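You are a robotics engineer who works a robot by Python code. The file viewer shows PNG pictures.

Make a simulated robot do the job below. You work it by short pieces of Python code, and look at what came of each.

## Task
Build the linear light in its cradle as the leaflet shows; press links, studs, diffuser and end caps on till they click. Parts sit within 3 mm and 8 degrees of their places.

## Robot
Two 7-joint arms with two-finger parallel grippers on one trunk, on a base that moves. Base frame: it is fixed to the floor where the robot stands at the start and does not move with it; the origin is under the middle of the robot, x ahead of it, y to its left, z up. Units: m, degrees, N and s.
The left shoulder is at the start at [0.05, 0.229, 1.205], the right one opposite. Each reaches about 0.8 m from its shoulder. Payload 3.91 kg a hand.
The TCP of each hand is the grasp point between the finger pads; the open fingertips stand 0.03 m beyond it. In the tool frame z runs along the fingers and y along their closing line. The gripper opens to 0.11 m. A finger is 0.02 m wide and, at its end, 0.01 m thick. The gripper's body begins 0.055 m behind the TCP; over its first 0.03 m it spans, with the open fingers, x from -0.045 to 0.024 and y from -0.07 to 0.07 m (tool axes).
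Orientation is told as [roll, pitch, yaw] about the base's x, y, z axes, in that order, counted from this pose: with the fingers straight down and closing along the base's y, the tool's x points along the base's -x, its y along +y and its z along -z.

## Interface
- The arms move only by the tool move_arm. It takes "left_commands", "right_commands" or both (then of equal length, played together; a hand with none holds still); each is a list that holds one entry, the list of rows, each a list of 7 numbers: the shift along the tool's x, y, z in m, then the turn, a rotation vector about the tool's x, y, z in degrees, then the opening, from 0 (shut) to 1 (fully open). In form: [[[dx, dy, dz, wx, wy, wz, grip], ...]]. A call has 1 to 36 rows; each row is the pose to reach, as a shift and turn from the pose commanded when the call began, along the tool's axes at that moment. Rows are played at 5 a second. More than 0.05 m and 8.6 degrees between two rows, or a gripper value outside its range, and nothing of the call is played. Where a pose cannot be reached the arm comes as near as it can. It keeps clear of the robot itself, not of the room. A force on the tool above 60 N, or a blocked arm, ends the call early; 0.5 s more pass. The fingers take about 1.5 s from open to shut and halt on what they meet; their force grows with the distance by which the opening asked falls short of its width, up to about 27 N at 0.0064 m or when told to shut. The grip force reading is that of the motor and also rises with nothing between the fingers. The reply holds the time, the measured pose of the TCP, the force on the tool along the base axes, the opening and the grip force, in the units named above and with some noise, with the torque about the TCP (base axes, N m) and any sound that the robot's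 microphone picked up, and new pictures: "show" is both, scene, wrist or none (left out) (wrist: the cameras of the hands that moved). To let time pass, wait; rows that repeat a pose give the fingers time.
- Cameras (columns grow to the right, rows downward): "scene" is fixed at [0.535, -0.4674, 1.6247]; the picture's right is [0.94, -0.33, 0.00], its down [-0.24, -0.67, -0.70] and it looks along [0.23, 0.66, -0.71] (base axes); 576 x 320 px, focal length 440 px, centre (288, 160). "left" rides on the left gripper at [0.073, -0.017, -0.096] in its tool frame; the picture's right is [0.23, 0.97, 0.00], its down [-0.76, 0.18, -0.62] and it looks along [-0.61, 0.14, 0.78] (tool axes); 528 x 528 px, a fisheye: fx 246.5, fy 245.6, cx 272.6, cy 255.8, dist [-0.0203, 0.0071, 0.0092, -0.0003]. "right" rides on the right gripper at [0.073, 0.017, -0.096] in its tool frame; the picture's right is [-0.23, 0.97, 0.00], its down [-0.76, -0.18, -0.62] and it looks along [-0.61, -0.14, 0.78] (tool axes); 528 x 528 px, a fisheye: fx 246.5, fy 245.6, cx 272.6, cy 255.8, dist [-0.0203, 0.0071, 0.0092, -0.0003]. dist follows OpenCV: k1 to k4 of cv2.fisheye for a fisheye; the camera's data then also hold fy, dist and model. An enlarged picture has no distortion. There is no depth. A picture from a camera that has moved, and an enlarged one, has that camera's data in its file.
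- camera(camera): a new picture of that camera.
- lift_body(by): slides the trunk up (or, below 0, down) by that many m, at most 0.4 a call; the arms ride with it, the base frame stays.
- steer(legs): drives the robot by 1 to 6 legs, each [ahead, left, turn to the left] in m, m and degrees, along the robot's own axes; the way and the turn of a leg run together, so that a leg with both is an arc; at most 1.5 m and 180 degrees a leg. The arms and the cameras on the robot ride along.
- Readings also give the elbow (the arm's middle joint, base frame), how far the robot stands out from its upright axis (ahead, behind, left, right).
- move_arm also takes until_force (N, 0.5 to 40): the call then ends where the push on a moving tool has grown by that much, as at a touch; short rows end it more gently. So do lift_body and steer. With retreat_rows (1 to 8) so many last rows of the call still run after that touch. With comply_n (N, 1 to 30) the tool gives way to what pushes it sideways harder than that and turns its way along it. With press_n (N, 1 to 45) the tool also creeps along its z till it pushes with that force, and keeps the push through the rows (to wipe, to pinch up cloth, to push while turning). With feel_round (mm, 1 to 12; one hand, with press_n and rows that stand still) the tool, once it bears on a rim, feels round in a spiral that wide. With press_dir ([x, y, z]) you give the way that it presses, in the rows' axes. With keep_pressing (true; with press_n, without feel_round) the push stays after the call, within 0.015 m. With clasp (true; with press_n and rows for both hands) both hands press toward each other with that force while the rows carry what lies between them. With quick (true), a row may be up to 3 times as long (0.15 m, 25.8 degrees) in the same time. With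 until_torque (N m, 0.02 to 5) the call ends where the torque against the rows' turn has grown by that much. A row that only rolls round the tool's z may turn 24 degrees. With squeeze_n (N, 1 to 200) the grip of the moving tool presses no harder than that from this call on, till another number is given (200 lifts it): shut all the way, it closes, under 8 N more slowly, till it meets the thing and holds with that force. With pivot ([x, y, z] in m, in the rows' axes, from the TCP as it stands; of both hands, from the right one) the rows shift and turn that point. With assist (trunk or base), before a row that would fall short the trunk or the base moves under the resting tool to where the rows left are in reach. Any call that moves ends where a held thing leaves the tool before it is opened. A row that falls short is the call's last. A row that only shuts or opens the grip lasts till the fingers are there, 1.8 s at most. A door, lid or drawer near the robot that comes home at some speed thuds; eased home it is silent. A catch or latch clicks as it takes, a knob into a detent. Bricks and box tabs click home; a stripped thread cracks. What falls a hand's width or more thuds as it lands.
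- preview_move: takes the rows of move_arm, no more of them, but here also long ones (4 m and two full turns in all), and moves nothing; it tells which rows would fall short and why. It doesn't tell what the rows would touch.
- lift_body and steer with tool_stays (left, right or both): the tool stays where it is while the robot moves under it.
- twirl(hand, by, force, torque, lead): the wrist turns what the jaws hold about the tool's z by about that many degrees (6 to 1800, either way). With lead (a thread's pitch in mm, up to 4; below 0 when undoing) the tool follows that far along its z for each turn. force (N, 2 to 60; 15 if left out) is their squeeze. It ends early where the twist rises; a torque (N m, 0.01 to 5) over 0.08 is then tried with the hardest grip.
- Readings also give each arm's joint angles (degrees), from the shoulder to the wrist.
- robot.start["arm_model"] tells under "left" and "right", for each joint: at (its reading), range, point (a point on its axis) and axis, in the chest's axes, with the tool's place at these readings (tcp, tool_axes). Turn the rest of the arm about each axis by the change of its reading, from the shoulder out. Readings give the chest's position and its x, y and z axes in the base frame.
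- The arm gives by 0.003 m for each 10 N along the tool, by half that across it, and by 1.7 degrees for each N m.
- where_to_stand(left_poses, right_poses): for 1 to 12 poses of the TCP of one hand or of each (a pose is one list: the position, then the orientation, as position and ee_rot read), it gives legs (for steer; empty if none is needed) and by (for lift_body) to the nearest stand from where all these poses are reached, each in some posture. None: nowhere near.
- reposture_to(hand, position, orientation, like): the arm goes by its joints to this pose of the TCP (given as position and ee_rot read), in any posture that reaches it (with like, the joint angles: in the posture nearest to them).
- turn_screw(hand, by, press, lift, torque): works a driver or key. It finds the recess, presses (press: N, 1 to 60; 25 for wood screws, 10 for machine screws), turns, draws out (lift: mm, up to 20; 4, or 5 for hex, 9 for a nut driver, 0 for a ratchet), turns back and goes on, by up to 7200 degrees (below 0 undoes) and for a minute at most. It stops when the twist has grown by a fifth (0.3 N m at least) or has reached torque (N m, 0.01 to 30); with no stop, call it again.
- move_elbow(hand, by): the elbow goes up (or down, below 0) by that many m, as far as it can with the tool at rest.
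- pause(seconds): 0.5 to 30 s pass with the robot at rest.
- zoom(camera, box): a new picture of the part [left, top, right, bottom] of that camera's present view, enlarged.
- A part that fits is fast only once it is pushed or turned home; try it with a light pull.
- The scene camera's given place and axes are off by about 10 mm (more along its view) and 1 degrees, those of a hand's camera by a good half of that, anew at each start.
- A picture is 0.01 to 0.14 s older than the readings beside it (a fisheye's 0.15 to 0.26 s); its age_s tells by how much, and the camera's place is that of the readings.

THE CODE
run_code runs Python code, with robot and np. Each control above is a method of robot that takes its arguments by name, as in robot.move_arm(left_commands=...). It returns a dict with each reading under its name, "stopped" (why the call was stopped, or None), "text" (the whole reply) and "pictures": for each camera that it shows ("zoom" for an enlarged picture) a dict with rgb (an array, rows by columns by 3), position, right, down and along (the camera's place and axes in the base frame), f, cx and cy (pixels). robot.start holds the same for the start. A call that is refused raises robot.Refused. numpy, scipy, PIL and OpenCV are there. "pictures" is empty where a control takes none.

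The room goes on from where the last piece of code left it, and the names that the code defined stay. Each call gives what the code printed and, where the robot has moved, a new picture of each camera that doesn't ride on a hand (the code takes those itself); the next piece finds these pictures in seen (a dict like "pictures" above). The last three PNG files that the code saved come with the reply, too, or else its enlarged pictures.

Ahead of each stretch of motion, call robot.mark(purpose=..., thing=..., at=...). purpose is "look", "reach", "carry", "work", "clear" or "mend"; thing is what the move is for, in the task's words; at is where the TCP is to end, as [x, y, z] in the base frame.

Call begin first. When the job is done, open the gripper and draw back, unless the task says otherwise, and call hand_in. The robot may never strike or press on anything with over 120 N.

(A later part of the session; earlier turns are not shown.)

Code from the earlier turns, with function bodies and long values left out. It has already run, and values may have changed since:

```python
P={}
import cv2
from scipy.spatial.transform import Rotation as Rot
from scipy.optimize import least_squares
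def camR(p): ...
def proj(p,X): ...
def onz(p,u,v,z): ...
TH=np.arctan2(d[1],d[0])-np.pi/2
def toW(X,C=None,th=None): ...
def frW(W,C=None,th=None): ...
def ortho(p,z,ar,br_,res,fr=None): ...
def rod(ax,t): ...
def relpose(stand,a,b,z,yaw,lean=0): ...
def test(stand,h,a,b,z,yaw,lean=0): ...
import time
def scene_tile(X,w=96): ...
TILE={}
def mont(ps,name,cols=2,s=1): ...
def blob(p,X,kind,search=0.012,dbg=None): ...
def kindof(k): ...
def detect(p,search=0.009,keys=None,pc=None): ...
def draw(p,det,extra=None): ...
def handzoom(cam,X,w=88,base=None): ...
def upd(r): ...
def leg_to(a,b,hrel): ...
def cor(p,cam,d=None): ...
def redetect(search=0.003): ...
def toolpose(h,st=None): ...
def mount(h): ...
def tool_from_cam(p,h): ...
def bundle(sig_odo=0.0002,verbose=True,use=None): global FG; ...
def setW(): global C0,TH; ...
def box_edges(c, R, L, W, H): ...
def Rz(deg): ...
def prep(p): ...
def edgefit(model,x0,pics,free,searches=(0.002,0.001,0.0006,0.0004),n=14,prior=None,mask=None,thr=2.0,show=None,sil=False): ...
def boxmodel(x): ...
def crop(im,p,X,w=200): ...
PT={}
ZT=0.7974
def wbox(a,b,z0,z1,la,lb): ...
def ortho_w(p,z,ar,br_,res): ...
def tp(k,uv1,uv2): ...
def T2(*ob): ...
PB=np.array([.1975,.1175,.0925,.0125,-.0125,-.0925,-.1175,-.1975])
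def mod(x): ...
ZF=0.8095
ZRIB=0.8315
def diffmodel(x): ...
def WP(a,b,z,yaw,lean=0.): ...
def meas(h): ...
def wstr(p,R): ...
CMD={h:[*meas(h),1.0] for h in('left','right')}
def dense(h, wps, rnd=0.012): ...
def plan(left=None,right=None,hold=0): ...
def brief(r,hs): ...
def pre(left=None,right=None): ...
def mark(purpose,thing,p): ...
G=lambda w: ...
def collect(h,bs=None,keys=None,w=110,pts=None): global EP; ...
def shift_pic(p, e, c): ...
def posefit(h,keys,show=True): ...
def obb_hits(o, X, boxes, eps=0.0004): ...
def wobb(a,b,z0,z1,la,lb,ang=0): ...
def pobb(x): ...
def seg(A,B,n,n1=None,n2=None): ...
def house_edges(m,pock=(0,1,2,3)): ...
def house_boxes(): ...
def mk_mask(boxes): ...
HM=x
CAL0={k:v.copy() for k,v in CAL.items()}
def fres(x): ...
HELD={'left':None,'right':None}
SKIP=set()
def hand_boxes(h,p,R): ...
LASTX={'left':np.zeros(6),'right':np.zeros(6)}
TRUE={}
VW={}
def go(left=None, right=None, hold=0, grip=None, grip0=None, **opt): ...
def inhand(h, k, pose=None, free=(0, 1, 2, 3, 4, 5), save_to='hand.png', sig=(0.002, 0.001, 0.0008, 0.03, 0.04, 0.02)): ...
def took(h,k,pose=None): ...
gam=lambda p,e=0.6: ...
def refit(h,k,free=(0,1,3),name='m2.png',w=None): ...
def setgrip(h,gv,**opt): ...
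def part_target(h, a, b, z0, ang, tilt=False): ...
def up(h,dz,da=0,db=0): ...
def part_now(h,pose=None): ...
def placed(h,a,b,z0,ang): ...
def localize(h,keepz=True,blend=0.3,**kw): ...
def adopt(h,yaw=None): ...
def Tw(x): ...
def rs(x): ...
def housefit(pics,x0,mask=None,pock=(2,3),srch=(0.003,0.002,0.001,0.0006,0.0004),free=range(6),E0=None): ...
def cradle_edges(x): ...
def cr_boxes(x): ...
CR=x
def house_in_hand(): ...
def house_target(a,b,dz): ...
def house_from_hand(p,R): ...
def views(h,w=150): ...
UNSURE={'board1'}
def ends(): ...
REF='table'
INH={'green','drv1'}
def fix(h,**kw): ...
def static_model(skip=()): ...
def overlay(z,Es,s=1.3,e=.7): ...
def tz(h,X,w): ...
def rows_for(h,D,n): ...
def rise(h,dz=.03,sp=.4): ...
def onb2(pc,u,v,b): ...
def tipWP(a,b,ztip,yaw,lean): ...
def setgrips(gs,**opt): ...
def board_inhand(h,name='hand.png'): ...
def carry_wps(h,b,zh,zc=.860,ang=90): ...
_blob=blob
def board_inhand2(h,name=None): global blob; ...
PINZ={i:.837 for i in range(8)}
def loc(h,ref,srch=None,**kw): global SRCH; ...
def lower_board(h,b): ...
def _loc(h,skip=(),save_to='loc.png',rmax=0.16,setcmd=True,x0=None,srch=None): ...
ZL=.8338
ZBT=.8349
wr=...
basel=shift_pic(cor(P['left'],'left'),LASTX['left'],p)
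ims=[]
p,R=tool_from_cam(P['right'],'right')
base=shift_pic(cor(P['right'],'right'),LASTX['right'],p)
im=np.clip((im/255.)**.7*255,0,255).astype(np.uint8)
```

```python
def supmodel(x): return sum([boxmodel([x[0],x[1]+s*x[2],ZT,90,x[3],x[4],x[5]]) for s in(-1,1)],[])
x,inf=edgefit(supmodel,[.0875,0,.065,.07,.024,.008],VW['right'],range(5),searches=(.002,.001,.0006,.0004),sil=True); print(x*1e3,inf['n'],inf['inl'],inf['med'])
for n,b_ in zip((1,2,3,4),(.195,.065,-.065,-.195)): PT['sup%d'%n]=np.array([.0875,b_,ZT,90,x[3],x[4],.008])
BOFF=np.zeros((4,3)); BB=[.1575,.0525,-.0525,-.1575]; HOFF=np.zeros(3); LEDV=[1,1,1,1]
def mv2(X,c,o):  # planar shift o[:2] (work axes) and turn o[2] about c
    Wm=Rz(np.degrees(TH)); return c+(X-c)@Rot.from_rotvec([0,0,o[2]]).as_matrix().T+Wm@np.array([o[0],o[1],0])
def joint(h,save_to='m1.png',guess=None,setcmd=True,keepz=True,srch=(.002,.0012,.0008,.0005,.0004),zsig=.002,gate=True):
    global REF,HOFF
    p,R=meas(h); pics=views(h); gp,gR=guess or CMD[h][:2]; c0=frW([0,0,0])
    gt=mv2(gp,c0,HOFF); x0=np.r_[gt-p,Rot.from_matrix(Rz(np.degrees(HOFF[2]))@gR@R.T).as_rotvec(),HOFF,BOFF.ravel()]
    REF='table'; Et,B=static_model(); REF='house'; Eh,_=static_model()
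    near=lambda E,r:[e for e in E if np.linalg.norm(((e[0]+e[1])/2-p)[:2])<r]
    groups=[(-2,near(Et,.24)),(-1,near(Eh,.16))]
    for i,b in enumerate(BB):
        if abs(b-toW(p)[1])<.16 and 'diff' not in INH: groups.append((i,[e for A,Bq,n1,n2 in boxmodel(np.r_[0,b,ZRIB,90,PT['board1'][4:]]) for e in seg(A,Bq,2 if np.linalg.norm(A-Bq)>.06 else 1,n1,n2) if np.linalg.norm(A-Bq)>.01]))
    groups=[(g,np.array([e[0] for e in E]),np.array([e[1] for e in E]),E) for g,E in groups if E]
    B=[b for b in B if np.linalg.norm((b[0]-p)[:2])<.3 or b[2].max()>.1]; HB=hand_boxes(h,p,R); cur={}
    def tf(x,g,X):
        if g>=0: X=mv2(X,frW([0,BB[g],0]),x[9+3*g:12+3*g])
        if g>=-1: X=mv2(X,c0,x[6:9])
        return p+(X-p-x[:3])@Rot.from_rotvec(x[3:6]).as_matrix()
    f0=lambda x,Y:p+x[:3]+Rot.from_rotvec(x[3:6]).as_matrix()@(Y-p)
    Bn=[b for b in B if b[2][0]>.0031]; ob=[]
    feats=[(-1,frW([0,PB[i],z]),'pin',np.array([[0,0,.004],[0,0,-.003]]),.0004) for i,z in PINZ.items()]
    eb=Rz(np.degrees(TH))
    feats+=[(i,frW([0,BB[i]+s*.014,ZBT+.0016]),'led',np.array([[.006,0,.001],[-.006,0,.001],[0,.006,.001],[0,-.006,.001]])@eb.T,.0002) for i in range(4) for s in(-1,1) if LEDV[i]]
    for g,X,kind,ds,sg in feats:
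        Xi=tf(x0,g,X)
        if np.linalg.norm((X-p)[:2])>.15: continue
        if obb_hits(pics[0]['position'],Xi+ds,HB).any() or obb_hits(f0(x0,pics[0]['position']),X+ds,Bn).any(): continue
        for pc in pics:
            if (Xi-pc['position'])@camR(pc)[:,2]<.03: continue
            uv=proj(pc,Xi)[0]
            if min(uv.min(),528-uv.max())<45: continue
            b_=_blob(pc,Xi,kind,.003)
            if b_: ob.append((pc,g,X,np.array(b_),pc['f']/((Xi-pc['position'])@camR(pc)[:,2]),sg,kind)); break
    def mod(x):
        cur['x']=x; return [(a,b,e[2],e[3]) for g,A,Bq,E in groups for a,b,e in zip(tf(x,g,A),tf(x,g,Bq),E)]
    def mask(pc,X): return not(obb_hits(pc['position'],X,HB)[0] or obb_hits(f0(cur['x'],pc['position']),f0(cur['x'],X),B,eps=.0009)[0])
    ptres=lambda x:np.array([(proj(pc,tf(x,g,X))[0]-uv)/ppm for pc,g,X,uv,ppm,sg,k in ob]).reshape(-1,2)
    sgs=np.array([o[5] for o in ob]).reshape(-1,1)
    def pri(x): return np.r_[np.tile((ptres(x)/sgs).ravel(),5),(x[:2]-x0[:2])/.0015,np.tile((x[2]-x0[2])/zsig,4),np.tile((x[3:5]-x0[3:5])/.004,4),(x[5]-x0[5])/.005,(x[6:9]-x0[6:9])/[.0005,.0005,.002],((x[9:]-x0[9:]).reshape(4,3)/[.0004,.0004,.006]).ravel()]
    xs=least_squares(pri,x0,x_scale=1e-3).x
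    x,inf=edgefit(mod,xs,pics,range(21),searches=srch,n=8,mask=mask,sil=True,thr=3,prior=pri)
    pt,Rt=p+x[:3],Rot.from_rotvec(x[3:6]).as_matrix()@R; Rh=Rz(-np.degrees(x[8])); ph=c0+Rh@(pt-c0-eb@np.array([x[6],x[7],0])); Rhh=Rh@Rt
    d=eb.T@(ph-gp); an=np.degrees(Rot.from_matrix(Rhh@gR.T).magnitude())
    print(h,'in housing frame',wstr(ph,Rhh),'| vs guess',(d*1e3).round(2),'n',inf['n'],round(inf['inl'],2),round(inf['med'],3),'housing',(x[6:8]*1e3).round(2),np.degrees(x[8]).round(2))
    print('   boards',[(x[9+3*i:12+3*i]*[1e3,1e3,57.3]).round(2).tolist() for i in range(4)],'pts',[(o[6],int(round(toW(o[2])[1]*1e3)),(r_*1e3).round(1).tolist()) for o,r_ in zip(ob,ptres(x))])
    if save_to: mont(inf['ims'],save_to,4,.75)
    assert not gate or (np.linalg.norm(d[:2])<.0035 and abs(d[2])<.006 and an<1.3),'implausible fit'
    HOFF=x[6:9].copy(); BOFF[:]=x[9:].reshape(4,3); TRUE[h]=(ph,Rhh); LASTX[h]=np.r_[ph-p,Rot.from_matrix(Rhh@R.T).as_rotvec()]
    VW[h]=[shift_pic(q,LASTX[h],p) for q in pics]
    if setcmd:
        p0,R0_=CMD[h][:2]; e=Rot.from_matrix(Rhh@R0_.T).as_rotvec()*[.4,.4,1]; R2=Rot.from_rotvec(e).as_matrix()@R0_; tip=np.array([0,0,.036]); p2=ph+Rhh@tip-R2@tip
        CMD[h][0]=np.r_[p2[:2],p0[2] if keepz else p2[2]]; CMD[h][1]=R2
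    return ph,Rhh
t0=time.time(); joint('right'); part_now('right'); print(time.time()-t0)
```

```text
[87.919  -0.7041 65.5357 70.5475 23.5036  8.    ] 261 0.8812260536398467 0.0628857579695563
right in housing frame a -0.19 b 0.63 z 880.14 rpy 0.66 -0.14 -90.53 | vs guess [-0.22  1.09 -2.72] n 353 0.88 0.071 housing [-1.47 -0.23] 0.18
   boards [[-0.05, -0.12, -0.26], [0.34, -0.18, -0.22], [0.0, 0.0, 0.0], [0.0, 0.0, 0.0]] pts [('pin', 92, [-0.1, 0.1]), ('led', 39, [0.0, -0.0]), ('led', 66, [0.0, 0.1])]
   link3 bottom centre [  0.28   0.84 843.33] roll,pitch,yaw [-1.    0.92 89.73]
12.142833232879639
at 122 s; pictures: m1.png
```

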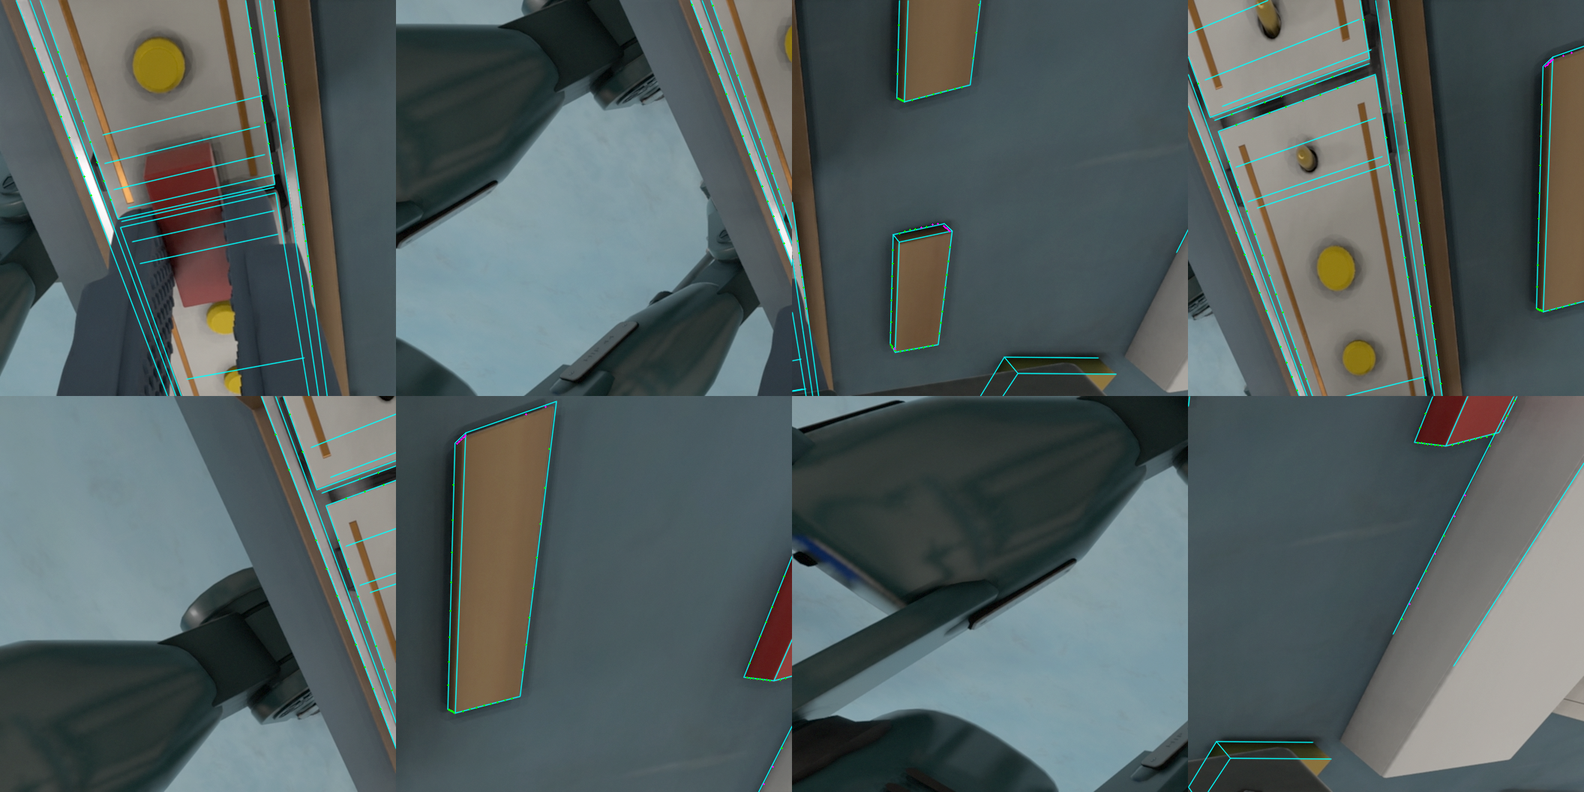

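```python
CMD['right'][0]=np.r_[CMD['right'][0][:2],TRUE['right'][0][2]+.0003]
k,c,Rr=HELD['right']; e=Rot.from_matrix(Rr@np.diag([1,-1,-1.]).T).as_rotvec(); print(np.degrees(e))
def level_held(h):
    k,c,Rr=HELD[h]; x=Rr[:,0]*[1,1,0]; x/=np.linalg.norm(x); z=np.array([0,0,-1.]); HELD[h]=(k,c,np.array([x,np.cross(z,x),z]).T)
level_held('right')
w=[(*part_target('right',0,0,.8435,90),0,0.03),(*part_target('right',0,0,ZBT-.001,90),0,0.08)]
mark('work','link',w[-1][0])
r=go(right=w,until_force=7)
```

```text
[-0.3456 -0.7771 -0.2777]
right F(a,b,z) [ 0.4 -1.   5. ] T [-0.04, -0.1, -0.02] open 0.0155 grip 27.1 q [57.5, 18.3, -84.8, 110.2, -121.0, 95.2, 10.8]
t 123.7 stopped None ["right joints allow a turn about the tool's z of: [180.0, -190.0]", 'heard: snap'] chest z 1.2064
   right est a -0.31 b -2.20 z 871.47 rpy 0.55 0.10 -90.56 | off aim mm [-0.29 -1.82  0.76] rows 6
at 124 s; pictures: scene
```

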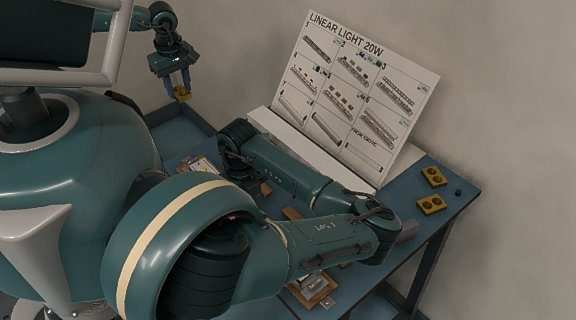

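```python
joint('right',setcmd=False,guess=part_target('right',0,0,ZBT,90)); inhand('right','link3',sig=(.0005,.0005,.0005,.005,.005,.01)); part_now('right')
```

```text
right in housing frame a -0.27 b -0.17 z 872.92 rpy 0.25 0.14 -90.50 | vs guess [-0.26  0.21  1.21] n 332 0.92 0.07 housing [-1.3  -0.32] 0.19
   boards [[1.41, 0.34, -2.1], [0.38, -0.19, -0.25], [0.0, 0.0, 0.0], [0.0, 0.0, 0.0]] pts [('pin', 92, [-0.2, 0.0]), ('led', 39, [0.0, 0.0]), ('led', 66, [0.0, 0.2])]
link3 in hand c [ 1.3   0.46 29.57] moved [ 0.92  0.45 -1.44] [-0.01  0.29  0.04] n 64 1.0 0.033
   link3 bottom centre [  0.35   1.24 837.56] roll,pitch,yaw [-0.25 -0.43 89.74]
at 124 s; pictures: m1.png, hand.png
```

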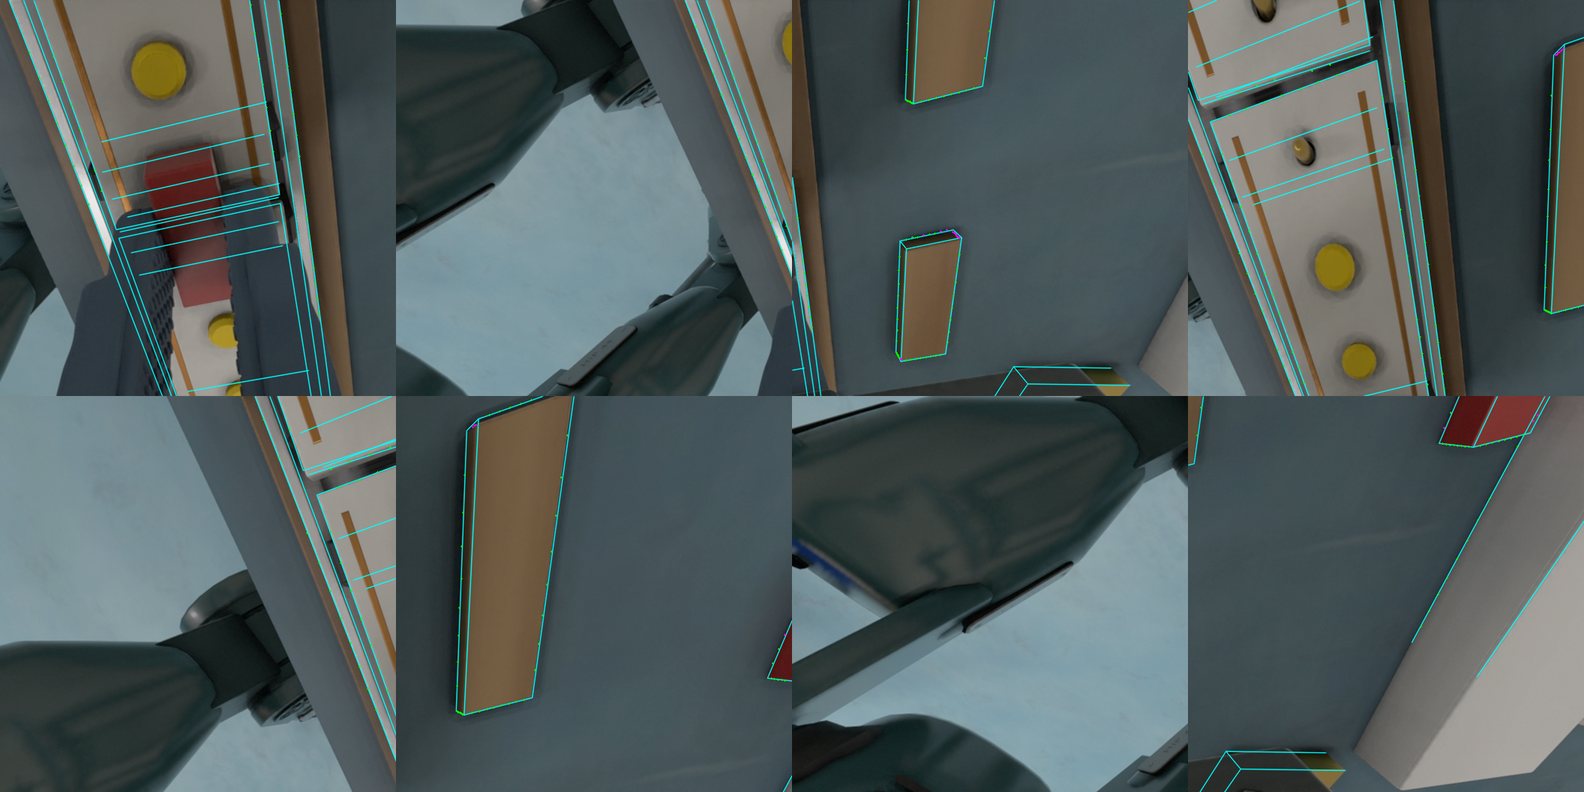

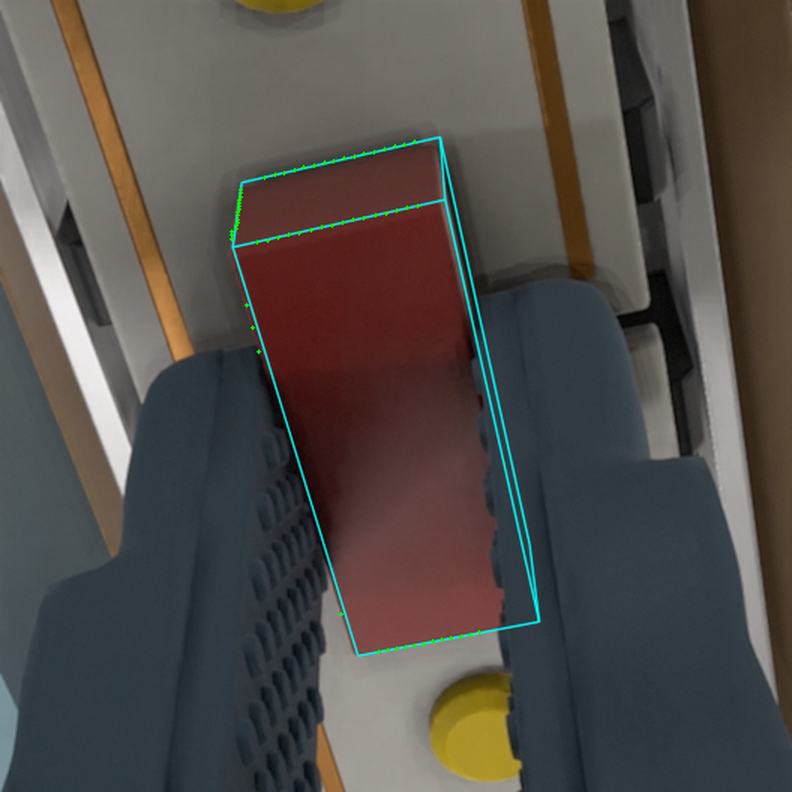

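```python
k,c,Rr=HELD['right']; HELD['right']=(k,np.array([.0004,0,.031]),Rr); level_held('right'); BOFF[0]=0
def shiftz(h,dzs,**opt):
    # rows that move straight along the vertical by these offsets (m) from the present command
    Rc=CMD[h][1]; rows=[[float(v) for v in np.r_[Rc.T@np.array([0,0,dz]),0,0,0,CMD[h][2]]] for dz in dzs]
    r=upd(robot.move_arm(**{h+'_commands':[rows]},**opt)); brief(r,[h])
    if r['stopped'] is None: CMD[h][0]=CMD[h][0]+[0,0,dzs[-1]]
    return r
r=shiftz('right',[-.002,-.004,-.004,-.004]); F1=r['right_wrist_force'][2]
joint('right',setcmd=False,save_to=None,guess=part_target('right',0,0,ZBT,90)); part_now('right')
dz=(F1+2.3)*.0003; print('up',dz)
r=shiftz('right',[dz*.6,dz,dz,dz])
joint('right',setcmd=False,save_to=None,guess=part_target('right',0,0,ZBT,90)); part_now('right')
```

```text
right F(a,b,z) [-2.1 -2.  14.6] T [-0.11, -0.05, -0.01] open 0.0155 grip 27.1 q [57.5, 18.3, -84.8, 110.1, -121.0, 95.1, 10.7]
t 124.6 stopped None ["right joints allow a turn about the tool's z of: [180.0, -190.0]"] chest z 1.208
right in housing frame a -0.08 b 0.21 z 872.41 rpy 0.33 0.13 -90.46 | vs guess [-0.08  0.61  0.71] n 343 0.92 0.069 housing [-1.3  -0.94] 0.19
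   boards [[0.03, 0.51, -0.33], [0.38, 0.47, -0.25], [0.0, 0.0, 0.0], [0.0, 0.0, 0.0]] pts [('pin', 92, [0.0, 0.9]), ('led', 39, [0.0, -0.0]), ('led', 66, [0.0, 0.2])]
   link3 bottom centre [  0.14   0.69 835.61] roll,pitch,yaw [-0.33 -0.12 89.77]
up 0.005069999999999999
right F(a,b,z) [-0.5 -0.9  2.5] T [-0.01, -0.09, -0.01] open 0.0155 grip 26.5 q [57.5, 18.3, -84.8, 110.2, -120.9, 95.1, 10.8]
t 125.5 stopped None ["right joints allow a turn about the tool's z of: [180.0, -190.0]"] chest z 1.2078
right in housing frame a -0.06 b 0.27 z 872.42 rpy 0.27 0.10 -90.47 | vs guess [-0.05  0.67  0.71] n 343 0.92 0.076 housing [-1.28 -0.97] 0.19
   boards [[1.46, 1.06, -2.17], [0.38, 0.52, -0.26], [0.0, 0.0, 0.0], [0.0, 0.0, 0.0]] pts [('pin', 92, [0.0, 1.0]), ('led', 39, [0.0, -0.0]), ('led', 66, [0.0, 0.2])]
   link3 bottom centre [  0.12   0.74 835.62] roll,pitch,yaw [-0.27 -0.1  89.77]
at 126 s; pictures: scene, 1074_zoom.png, 1075_zoom.png, 1076_zoom.png
```

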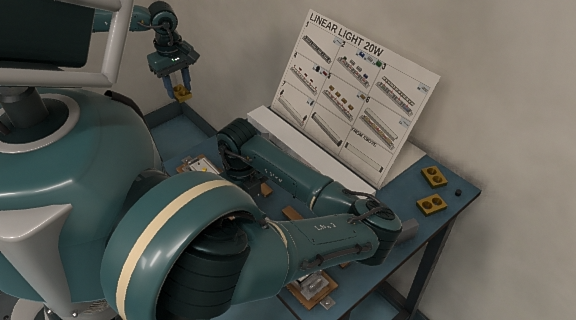

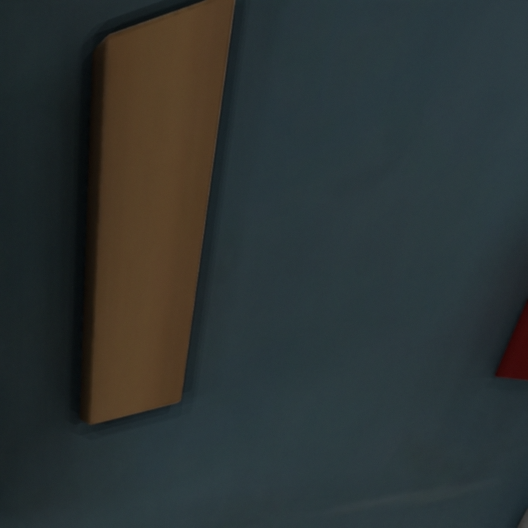

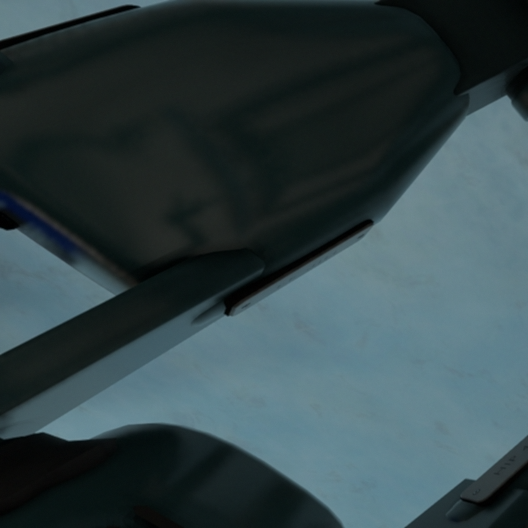

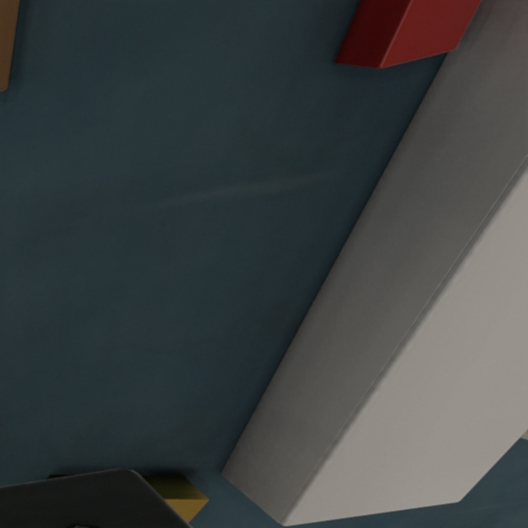

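```python
r=shiftz('right',[.0021,.0021,.0021])
BOFF[0]=0
joint('right',setcmd=False,save_to='m1.png',guess=part_target('right',0,0,ZBT+.0007,90)); part_now('right')
```

```text
right F(a,b,z) [ 1.1  1.4 -2.5] T [0.0, -0.14, 0.0] open 0.0155 grip 26.6 q [57.5, 18.4, -84.9, 110.4, -121.0, 95.1, 10.9]
t 126.2 stopped None ["right joints allow a turn about the tool's z of: [180.0, -190.0]"] chest z 1.2078
right in housing frame a -0.10 b 0.27 z 872.43 rpy 0.33 0.10 -90.47 | vs guess [-0.1   0.67  0.03] n 342 0.92 0.071 housing [-1.4  -1.52] 0.17
   boards [[1.46, 1.06, -2.16], [0.37, 0.51, -0.26], [0.0, 0.0, 0.0], [0.0, 0.0, 0.0]] pts [('pin', 92, [0.1, 1.0]), ('led', 39, [0.0, -0.0]), ('led', 66, [0.0, 0.2])]
   link3 bottom centre [  0.11   0.73 835.63] roll,pitch,yaw [-0.33 -0.1  89.77]
at 126 s; pictures: scene, m1.png
```

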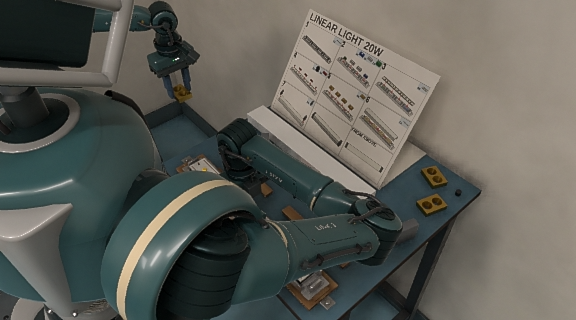

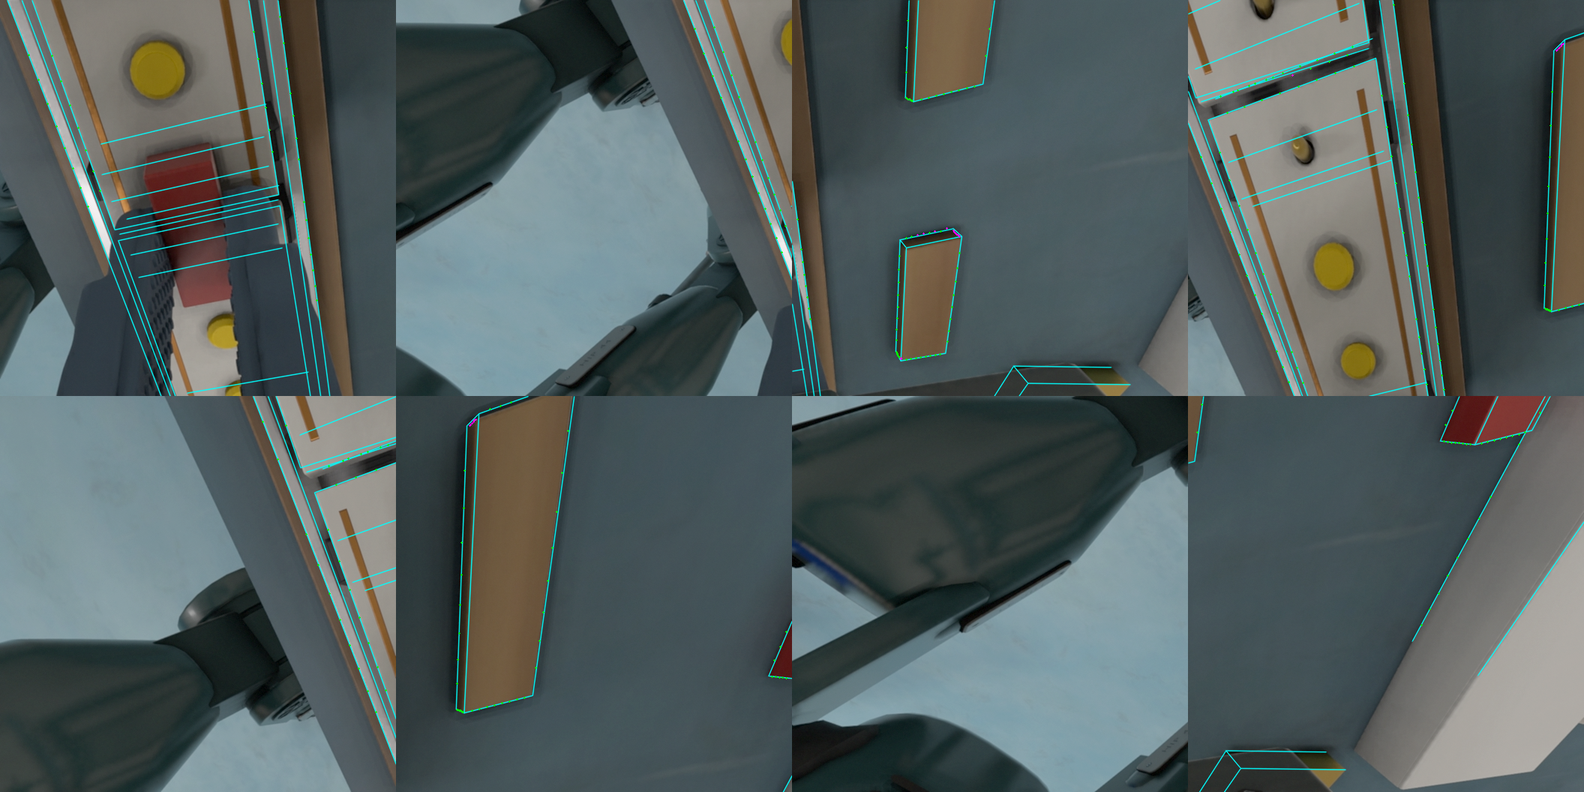

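```python
_he=house_edges
def static_model(skip=()):
    held={v[0] for v in HELD.values() if v}; B=house_boxes()+cr_boxes(CR)+[wobb(0,0,.8054,ZF,.058,.477)]
    E=house_edges(HM,[])[32:] if REF=='house' else []
    for k,x in PT.items():
        if k in held: continue
        B.append(pobb(x))
        if k in SKIP or k in skip or k in UNSURE or (k in INH)!=(REF=='house'): continue
        E+=diffmodel(x) if k=='diff' else boxmodel(x)
    return E,B
HOFF[1]=-.0005; BOFF[0]=0; BOFF[1,1]=-.0004
def done(h,b,z0,ang=90,pins=()):
    k=HELD[h][0]; INH.add(k); SKIP.add(k); placed(h,0,b,z0,ang)
    for i in pins: PINZ.pop(i,None)
def to_table(h,dz=0):
    p,R=TRUE[h]; CMD[h][0]=mv2(p,frW([0,0,0]),HOFF)+[0,0,dz]; CMD[h][1]=Rz(np.degrees(HOFF[2]))@R
joint('right',setcmd=False,save_to=None,guess=part_target('right',0,0,ZBT+.0007,90)); part_now('right')
to_table('right',.001)
mark('clear','link',up('right',.03)[0])
r=setgrip('right',G(.026)); done('right',0,ZBT,pins=(3,4))
l2=PT['link2']
wr=[(*up('right',.028),G(.026),.5),(*WP(.06,-.08,.905,-65),G(.026)),(*WP(l2[0]-.005,l2[1],.895,l2[3]-5),G(.026)),(*WP(l2[0],l2[1],.858,l2[3]),G(.026),.5)]
pre(right=wr)
mark('reach','link',WP(l2[0],l2[1],ZL,l2[3])[0])
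r=go(right=wr)
loc('right','table',skip=['link2'],save_to='m1.png',rmax=.2); refit('right','link2',name='m2.png')
```

```text
right in housing frame a -0.10 b -0.45 z 872.43 rpy 0.32 0.09 -90.47 | vs guess [-0.1  -0.05  0.03] n 332 0.92 0.07 housing [-1.41 -0.78] 0.17
   boards [[1.47, 0.32, -2.16], [0.38, -0.22, -0.26], [0.0, 0.0, 0.0], [0.0, 0.0, 0.0]] pts [('pin', 92, [-0.2, -0.0]), ('led', 39, [0.0, -0.0]), ('led', 66, [0.0, 0.2])]
   link3 bottom centre [  0.11   0.   835.63] roll,pitch,yaw [-0.33 -0.09 89.77]
right F(a,b,z) [-0.2 -0.2 -0.6] T [0.0, 0.01, 0.04] open 0.0264 grip 0.0 q [57.6, 18.2, -84.8, 110.5, -120.9, 95.3, 11.1]
t 126.8 stopped None ["right joints allow a turn about the tool's z of: [180.0, -190.0]"] chest z 1.2079
16 every row is in reach
right F(a,b,z) [-0.7  0.7  0. ] T [0.0, -0.02, -0.02] open 0.0264 grip 0.0 q [65.7, 50.2, -85.3, 94.2, -106.4, 77.6, -114.9]
t 130.4 stopped None ["right joints allow a turn about the tool's z of: [290.0, -60.0]"] chest z 1.2079
   right est a 184.38 b -221.69 z 857.95 rpy -0.32 0.37 -8.53 | off aim mm [ 2.99  0.55 -0.05] rows 16
right true a 181.36 b -223.04 z 860.14 rpy -0.17 0.48 -8.95 | true-read [ 0.49 -1.07  1.58] true-cmd [-0.03 -0.8   2.14] n 181 0.92 0.054 pins [] []
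link2 [ 181.13 -222.4   797.58   -9.33] change [-0.26 -0.16  0.   -0.65] 70 1.0 0.053
at 130 s; pictures: scene, m1.png, m2.png
```

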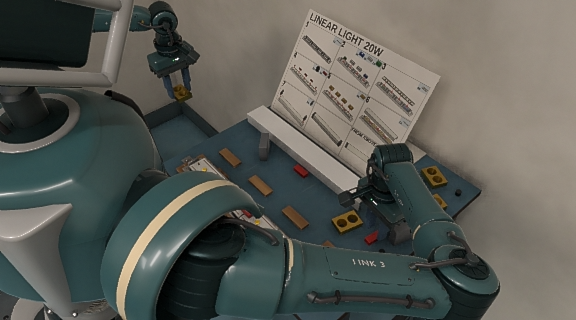

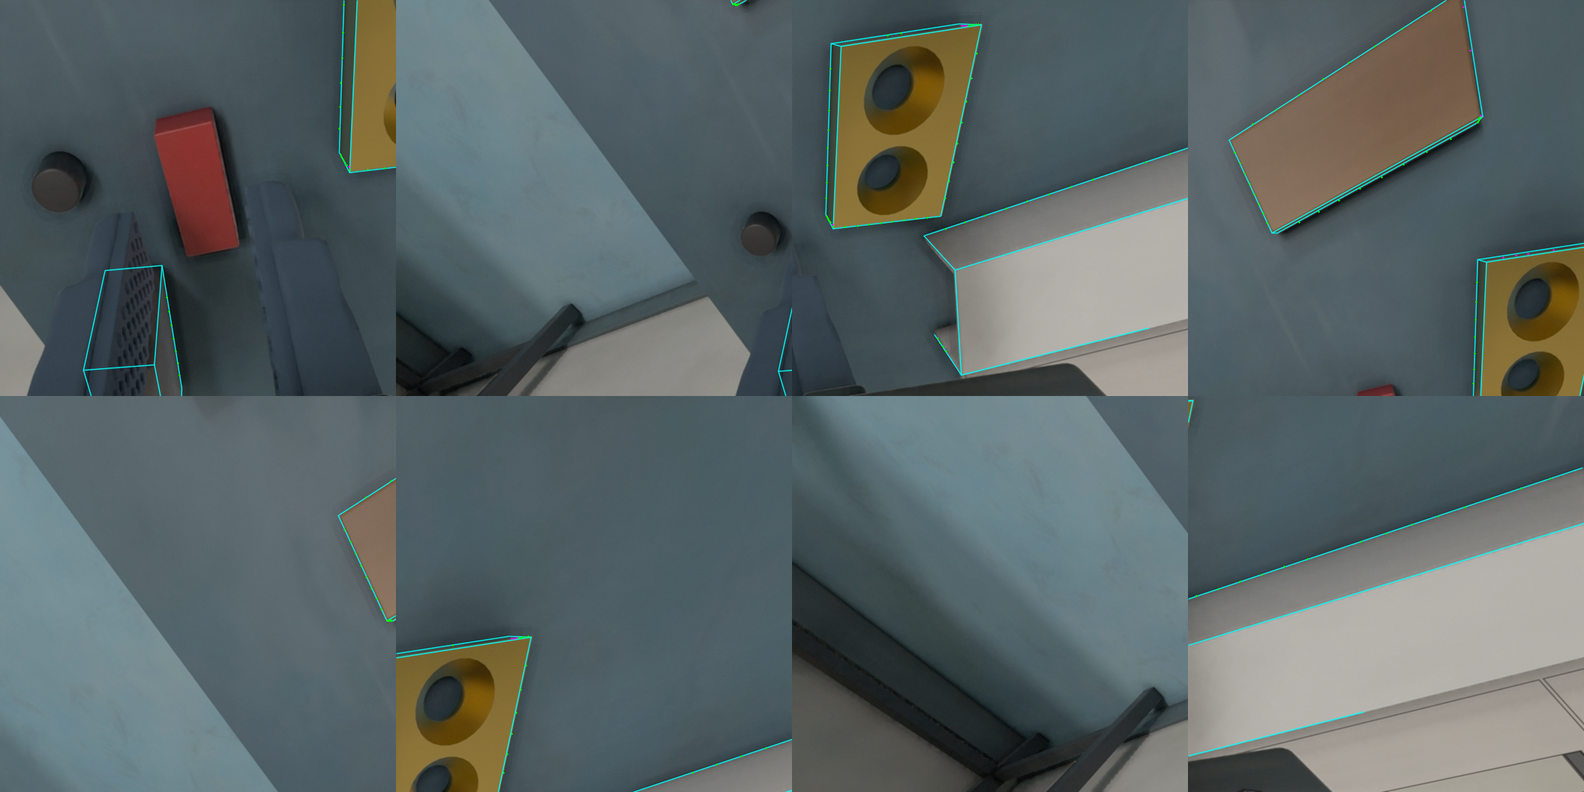

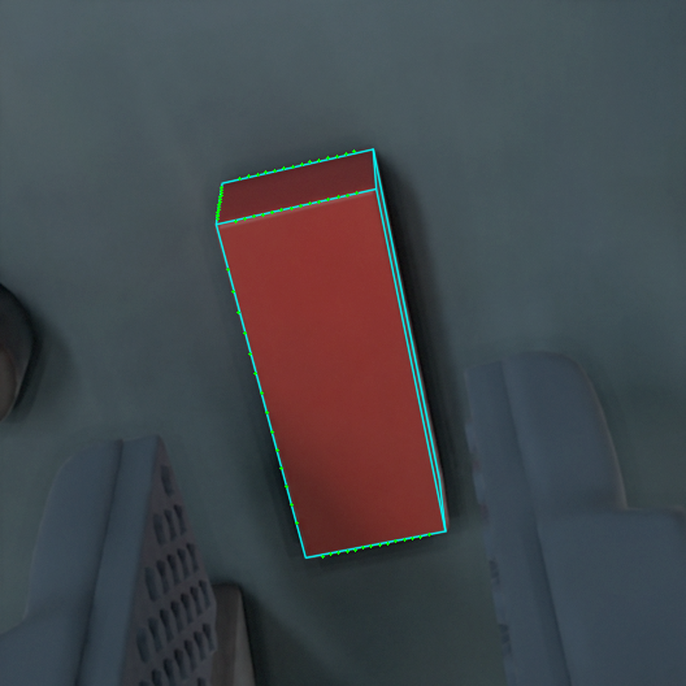

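```python
def cyl_edges(c,Rr,r,H,cam,n=12):
    # c: bottom centre; Rr[:,2]: up
    E=[]; v=(cam-c)@Rr; a0=np.arctan2(v[1],v[0]); u=lambda a:Rr@np.array([np.cos(a),np.sin(a),0]); up_=Rr[:,2]; da=2*np.pi/n; rr=r/(1-da**2/12*.6)
    for i in range(n):
        a=a0+i*da; A,B=c+rr*u(a),c+rr*u(a+da); side=u(a+da/2)
        E.append((A+H*up_,B+H*up_,up_,side)); E.append((A,B,-up_,side))
    for s in(-1,1): E.append((c+r*u(a0+s*np.pi/2),c+r*u(a0+s*np.pi/2)+H*up_,None,None))
    return E
def studfit(k,pics,free=(0,1),mask=None,name=None):
    ims=[]
    def mod(x): return cyl_edges(frW([x[0],x[1],x[2]]),np.eye(3),x[4]/2,x[6],pics[0]['position'])
    x,inf=edgefit(mod,PT[k],pics[:1],free,searches=(.002,.0012,.0006,.0004),n=3,mask=mask,thr=1.5); x[5]=x[4]; PT[k]=x
    print(k,(x*1e3).round(2),inf['n'],round(inf['inl'],2),round(inf['med'],3))
    if name: mont(inf['ims'],name,1,1.3)
for k,(u,v) in(('stud1',(434,556)),('stud2',(902,190))):
    w=toW(onz(cor(P['S6'],'scene',CAL0['scene']),u/2,v/2,ZT+.012)); PT[k]=np.array([w[0],w[1],ZT,0,.014,.014,.012]); SKIP.add(k)
    studfit(k,[cor(TILE[k],'scene',CAL0['scene'])],free=(0,1,4,6))
studfit('stud1',[tz('right',frW([*PT['stud1'][:2],.803]),88)],free=(0,1,4,6),name='m3.png',mask=mk_mask(hand_boxes('right',*TRUE['right'])))
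l2=PT['link2']
r=go(right=[(*WP(l2[0],l2[1],ZL,l2[3]),G(.026),.3)])
assert abs(r['right_wrist_force'][2])<3
r=setgrip('right',0,squeeze_n=200)
def inhand2(h,k,name='hand.png'): inhand(h,k,free=(0,1,5),save_to=name,sig=(.002,.002,.001,.01,.01,.03))
loc('right','table',skip=['link2'],save_to=None,rmax=.2,keepz=False); took('right','link2',TRUE['right']); level_held('right'); print(HELD['right'][1]); inhand2('right','link2')
def htar(h,a,b,z0,ang=90):   # housing frame to table frame
    p,R=part_target(h,a,b,z0,ang); return mv2(p,frW([0,0,0]),HOFF),Rz(np.degrees(HOFF[2]))@R
def to_house(h):
    Rh=Rz(-np.degrees(HOFF[2])); c0=frW([0,0,0]); CMD[h][0]=c0+Rh@(CMD[h][0]-c0-Rz(np.degrees(TH))@np.array([HOFF[0],HOFF[1],0])); CMD[h][1]=Rh@CMD[h][1]
to_house('right')
wr=[(*up('right',.055),0,.6),(*WP(.10,-.17,.90,-45),0),(*part_target('right',.01,-.11,.862,90),0),(*part_target('right',0,-.105,.860,90),0,.5),(*part_target('right',0,-.105,.847,90),0,.25)]
mark('carry','link',part_target('right',0,-.105,ZBT,90)[0])
r=go(right=wr,hold=1)
inhand2('right','link2'); BOFF[0]=0; joint('right'); part_now('right')
```

```text
stud1 [ 165.42 -259.32  797.4     0.     13.6    13.6    11.67] 54 1.0 0.062
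stud2 [ 433.28 -269.07  797.4     0.     13.59   13.59   11.48] 42 1.0 0.049
stud1 [ 165.   -259.08  797.4     0.     13.37   13.37   12.37] 54 1.0 0.075
right F(a,b,z) [-0.2 -0.2 -0.7] T [0.0, 0.02, -0.01] open 0.0264 grip 0.1 q [63.6, 48.7, -86.2, 91.6, -107.9, 75.0, -114.9]
t 131.4 stopped None ["right joints allow a turn about the tool's z of: [320.0, -60.0]"] chest z 1.2079
   right est a 179.50 b -221.00 z 836.49 rpy -0.15 0.60 -9.59 | off aim mm [-1.62  1.4   2.69] rows 4
right F(a,b,z) [-0.7  0.7 -0.1] T [0.01, 0.01, 0.02] open 0.0156 grip 27.4 q [63.5, 49.0, -86.1, 92.0, -108.0, 74.7, -114.9]
t 132.2 stopped None ["right joints allow a turn about the tool's z of: [320.0, -60.0]"] chest z 1.2079
right true a 181.18 b -221.62 z 833.86 rpy -0.01 0.30 -9.09 | true-read [ 1.42 -0.97 -1.59] true-cmd [0.06 0.77 0.06] n 192 0.98 0.076 pins [] []
[-0.0002 -0.0008  0.0305]
link2 in hand c [ 0.35 -0.21 30.53] moved [0.57 0.56 0.  ] [ 0.    0.   -0.12] n 65 1.0 0.037
right F(a,b,z) [ 0.7 -0.1 -0.6] T [0.02, 0.04, 0.0] open 0.0156 grip 26.9 q [56.6, 38.8, -83.4, 126.2, -119.5, 93.2, 5.9]
t 136.0 stopped None ["right joints allow a turn about the tool's z of: [180.0, -190.0]"] chest z 1.2054
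   right est a -0.82 b -106.43 z 883.58 rpy 0.12 -0.15 -89.67 | off aim mm [-1.03 -1.08  0.3 ] rows 18
link2 in hand c [ 0.47 -0.12 30.53] moved [0.12 0.09 0.  ] [ 0.    0.   -0.07] n 65 1.0 0.111
right in housing frame a 0.43 b -104.62 z 884.57 rpy 0.16 -0.11 -89.56 | vs guess [0.22 0.73 1.29] n 374 0.89 0.082 housing [-1.67 -0.74] 0.3
   boards [[-0.0, -0.0, -0.0], [1.47, -0.0, -1.85], [0.4, -0.9, -0.13], [0.0, 0.0, 0.0]] pts [('led', -66, [0.0, 0.0]), ('led', -38, [0.0, 0.2])]
   link2 bottom centre [   0.41 -104.22  848.29] roll,pitch,yaw [  0.16  -0.11 -89.61]
at 136 s; pictures: scene, m3.png, hand.png, m1.png
```

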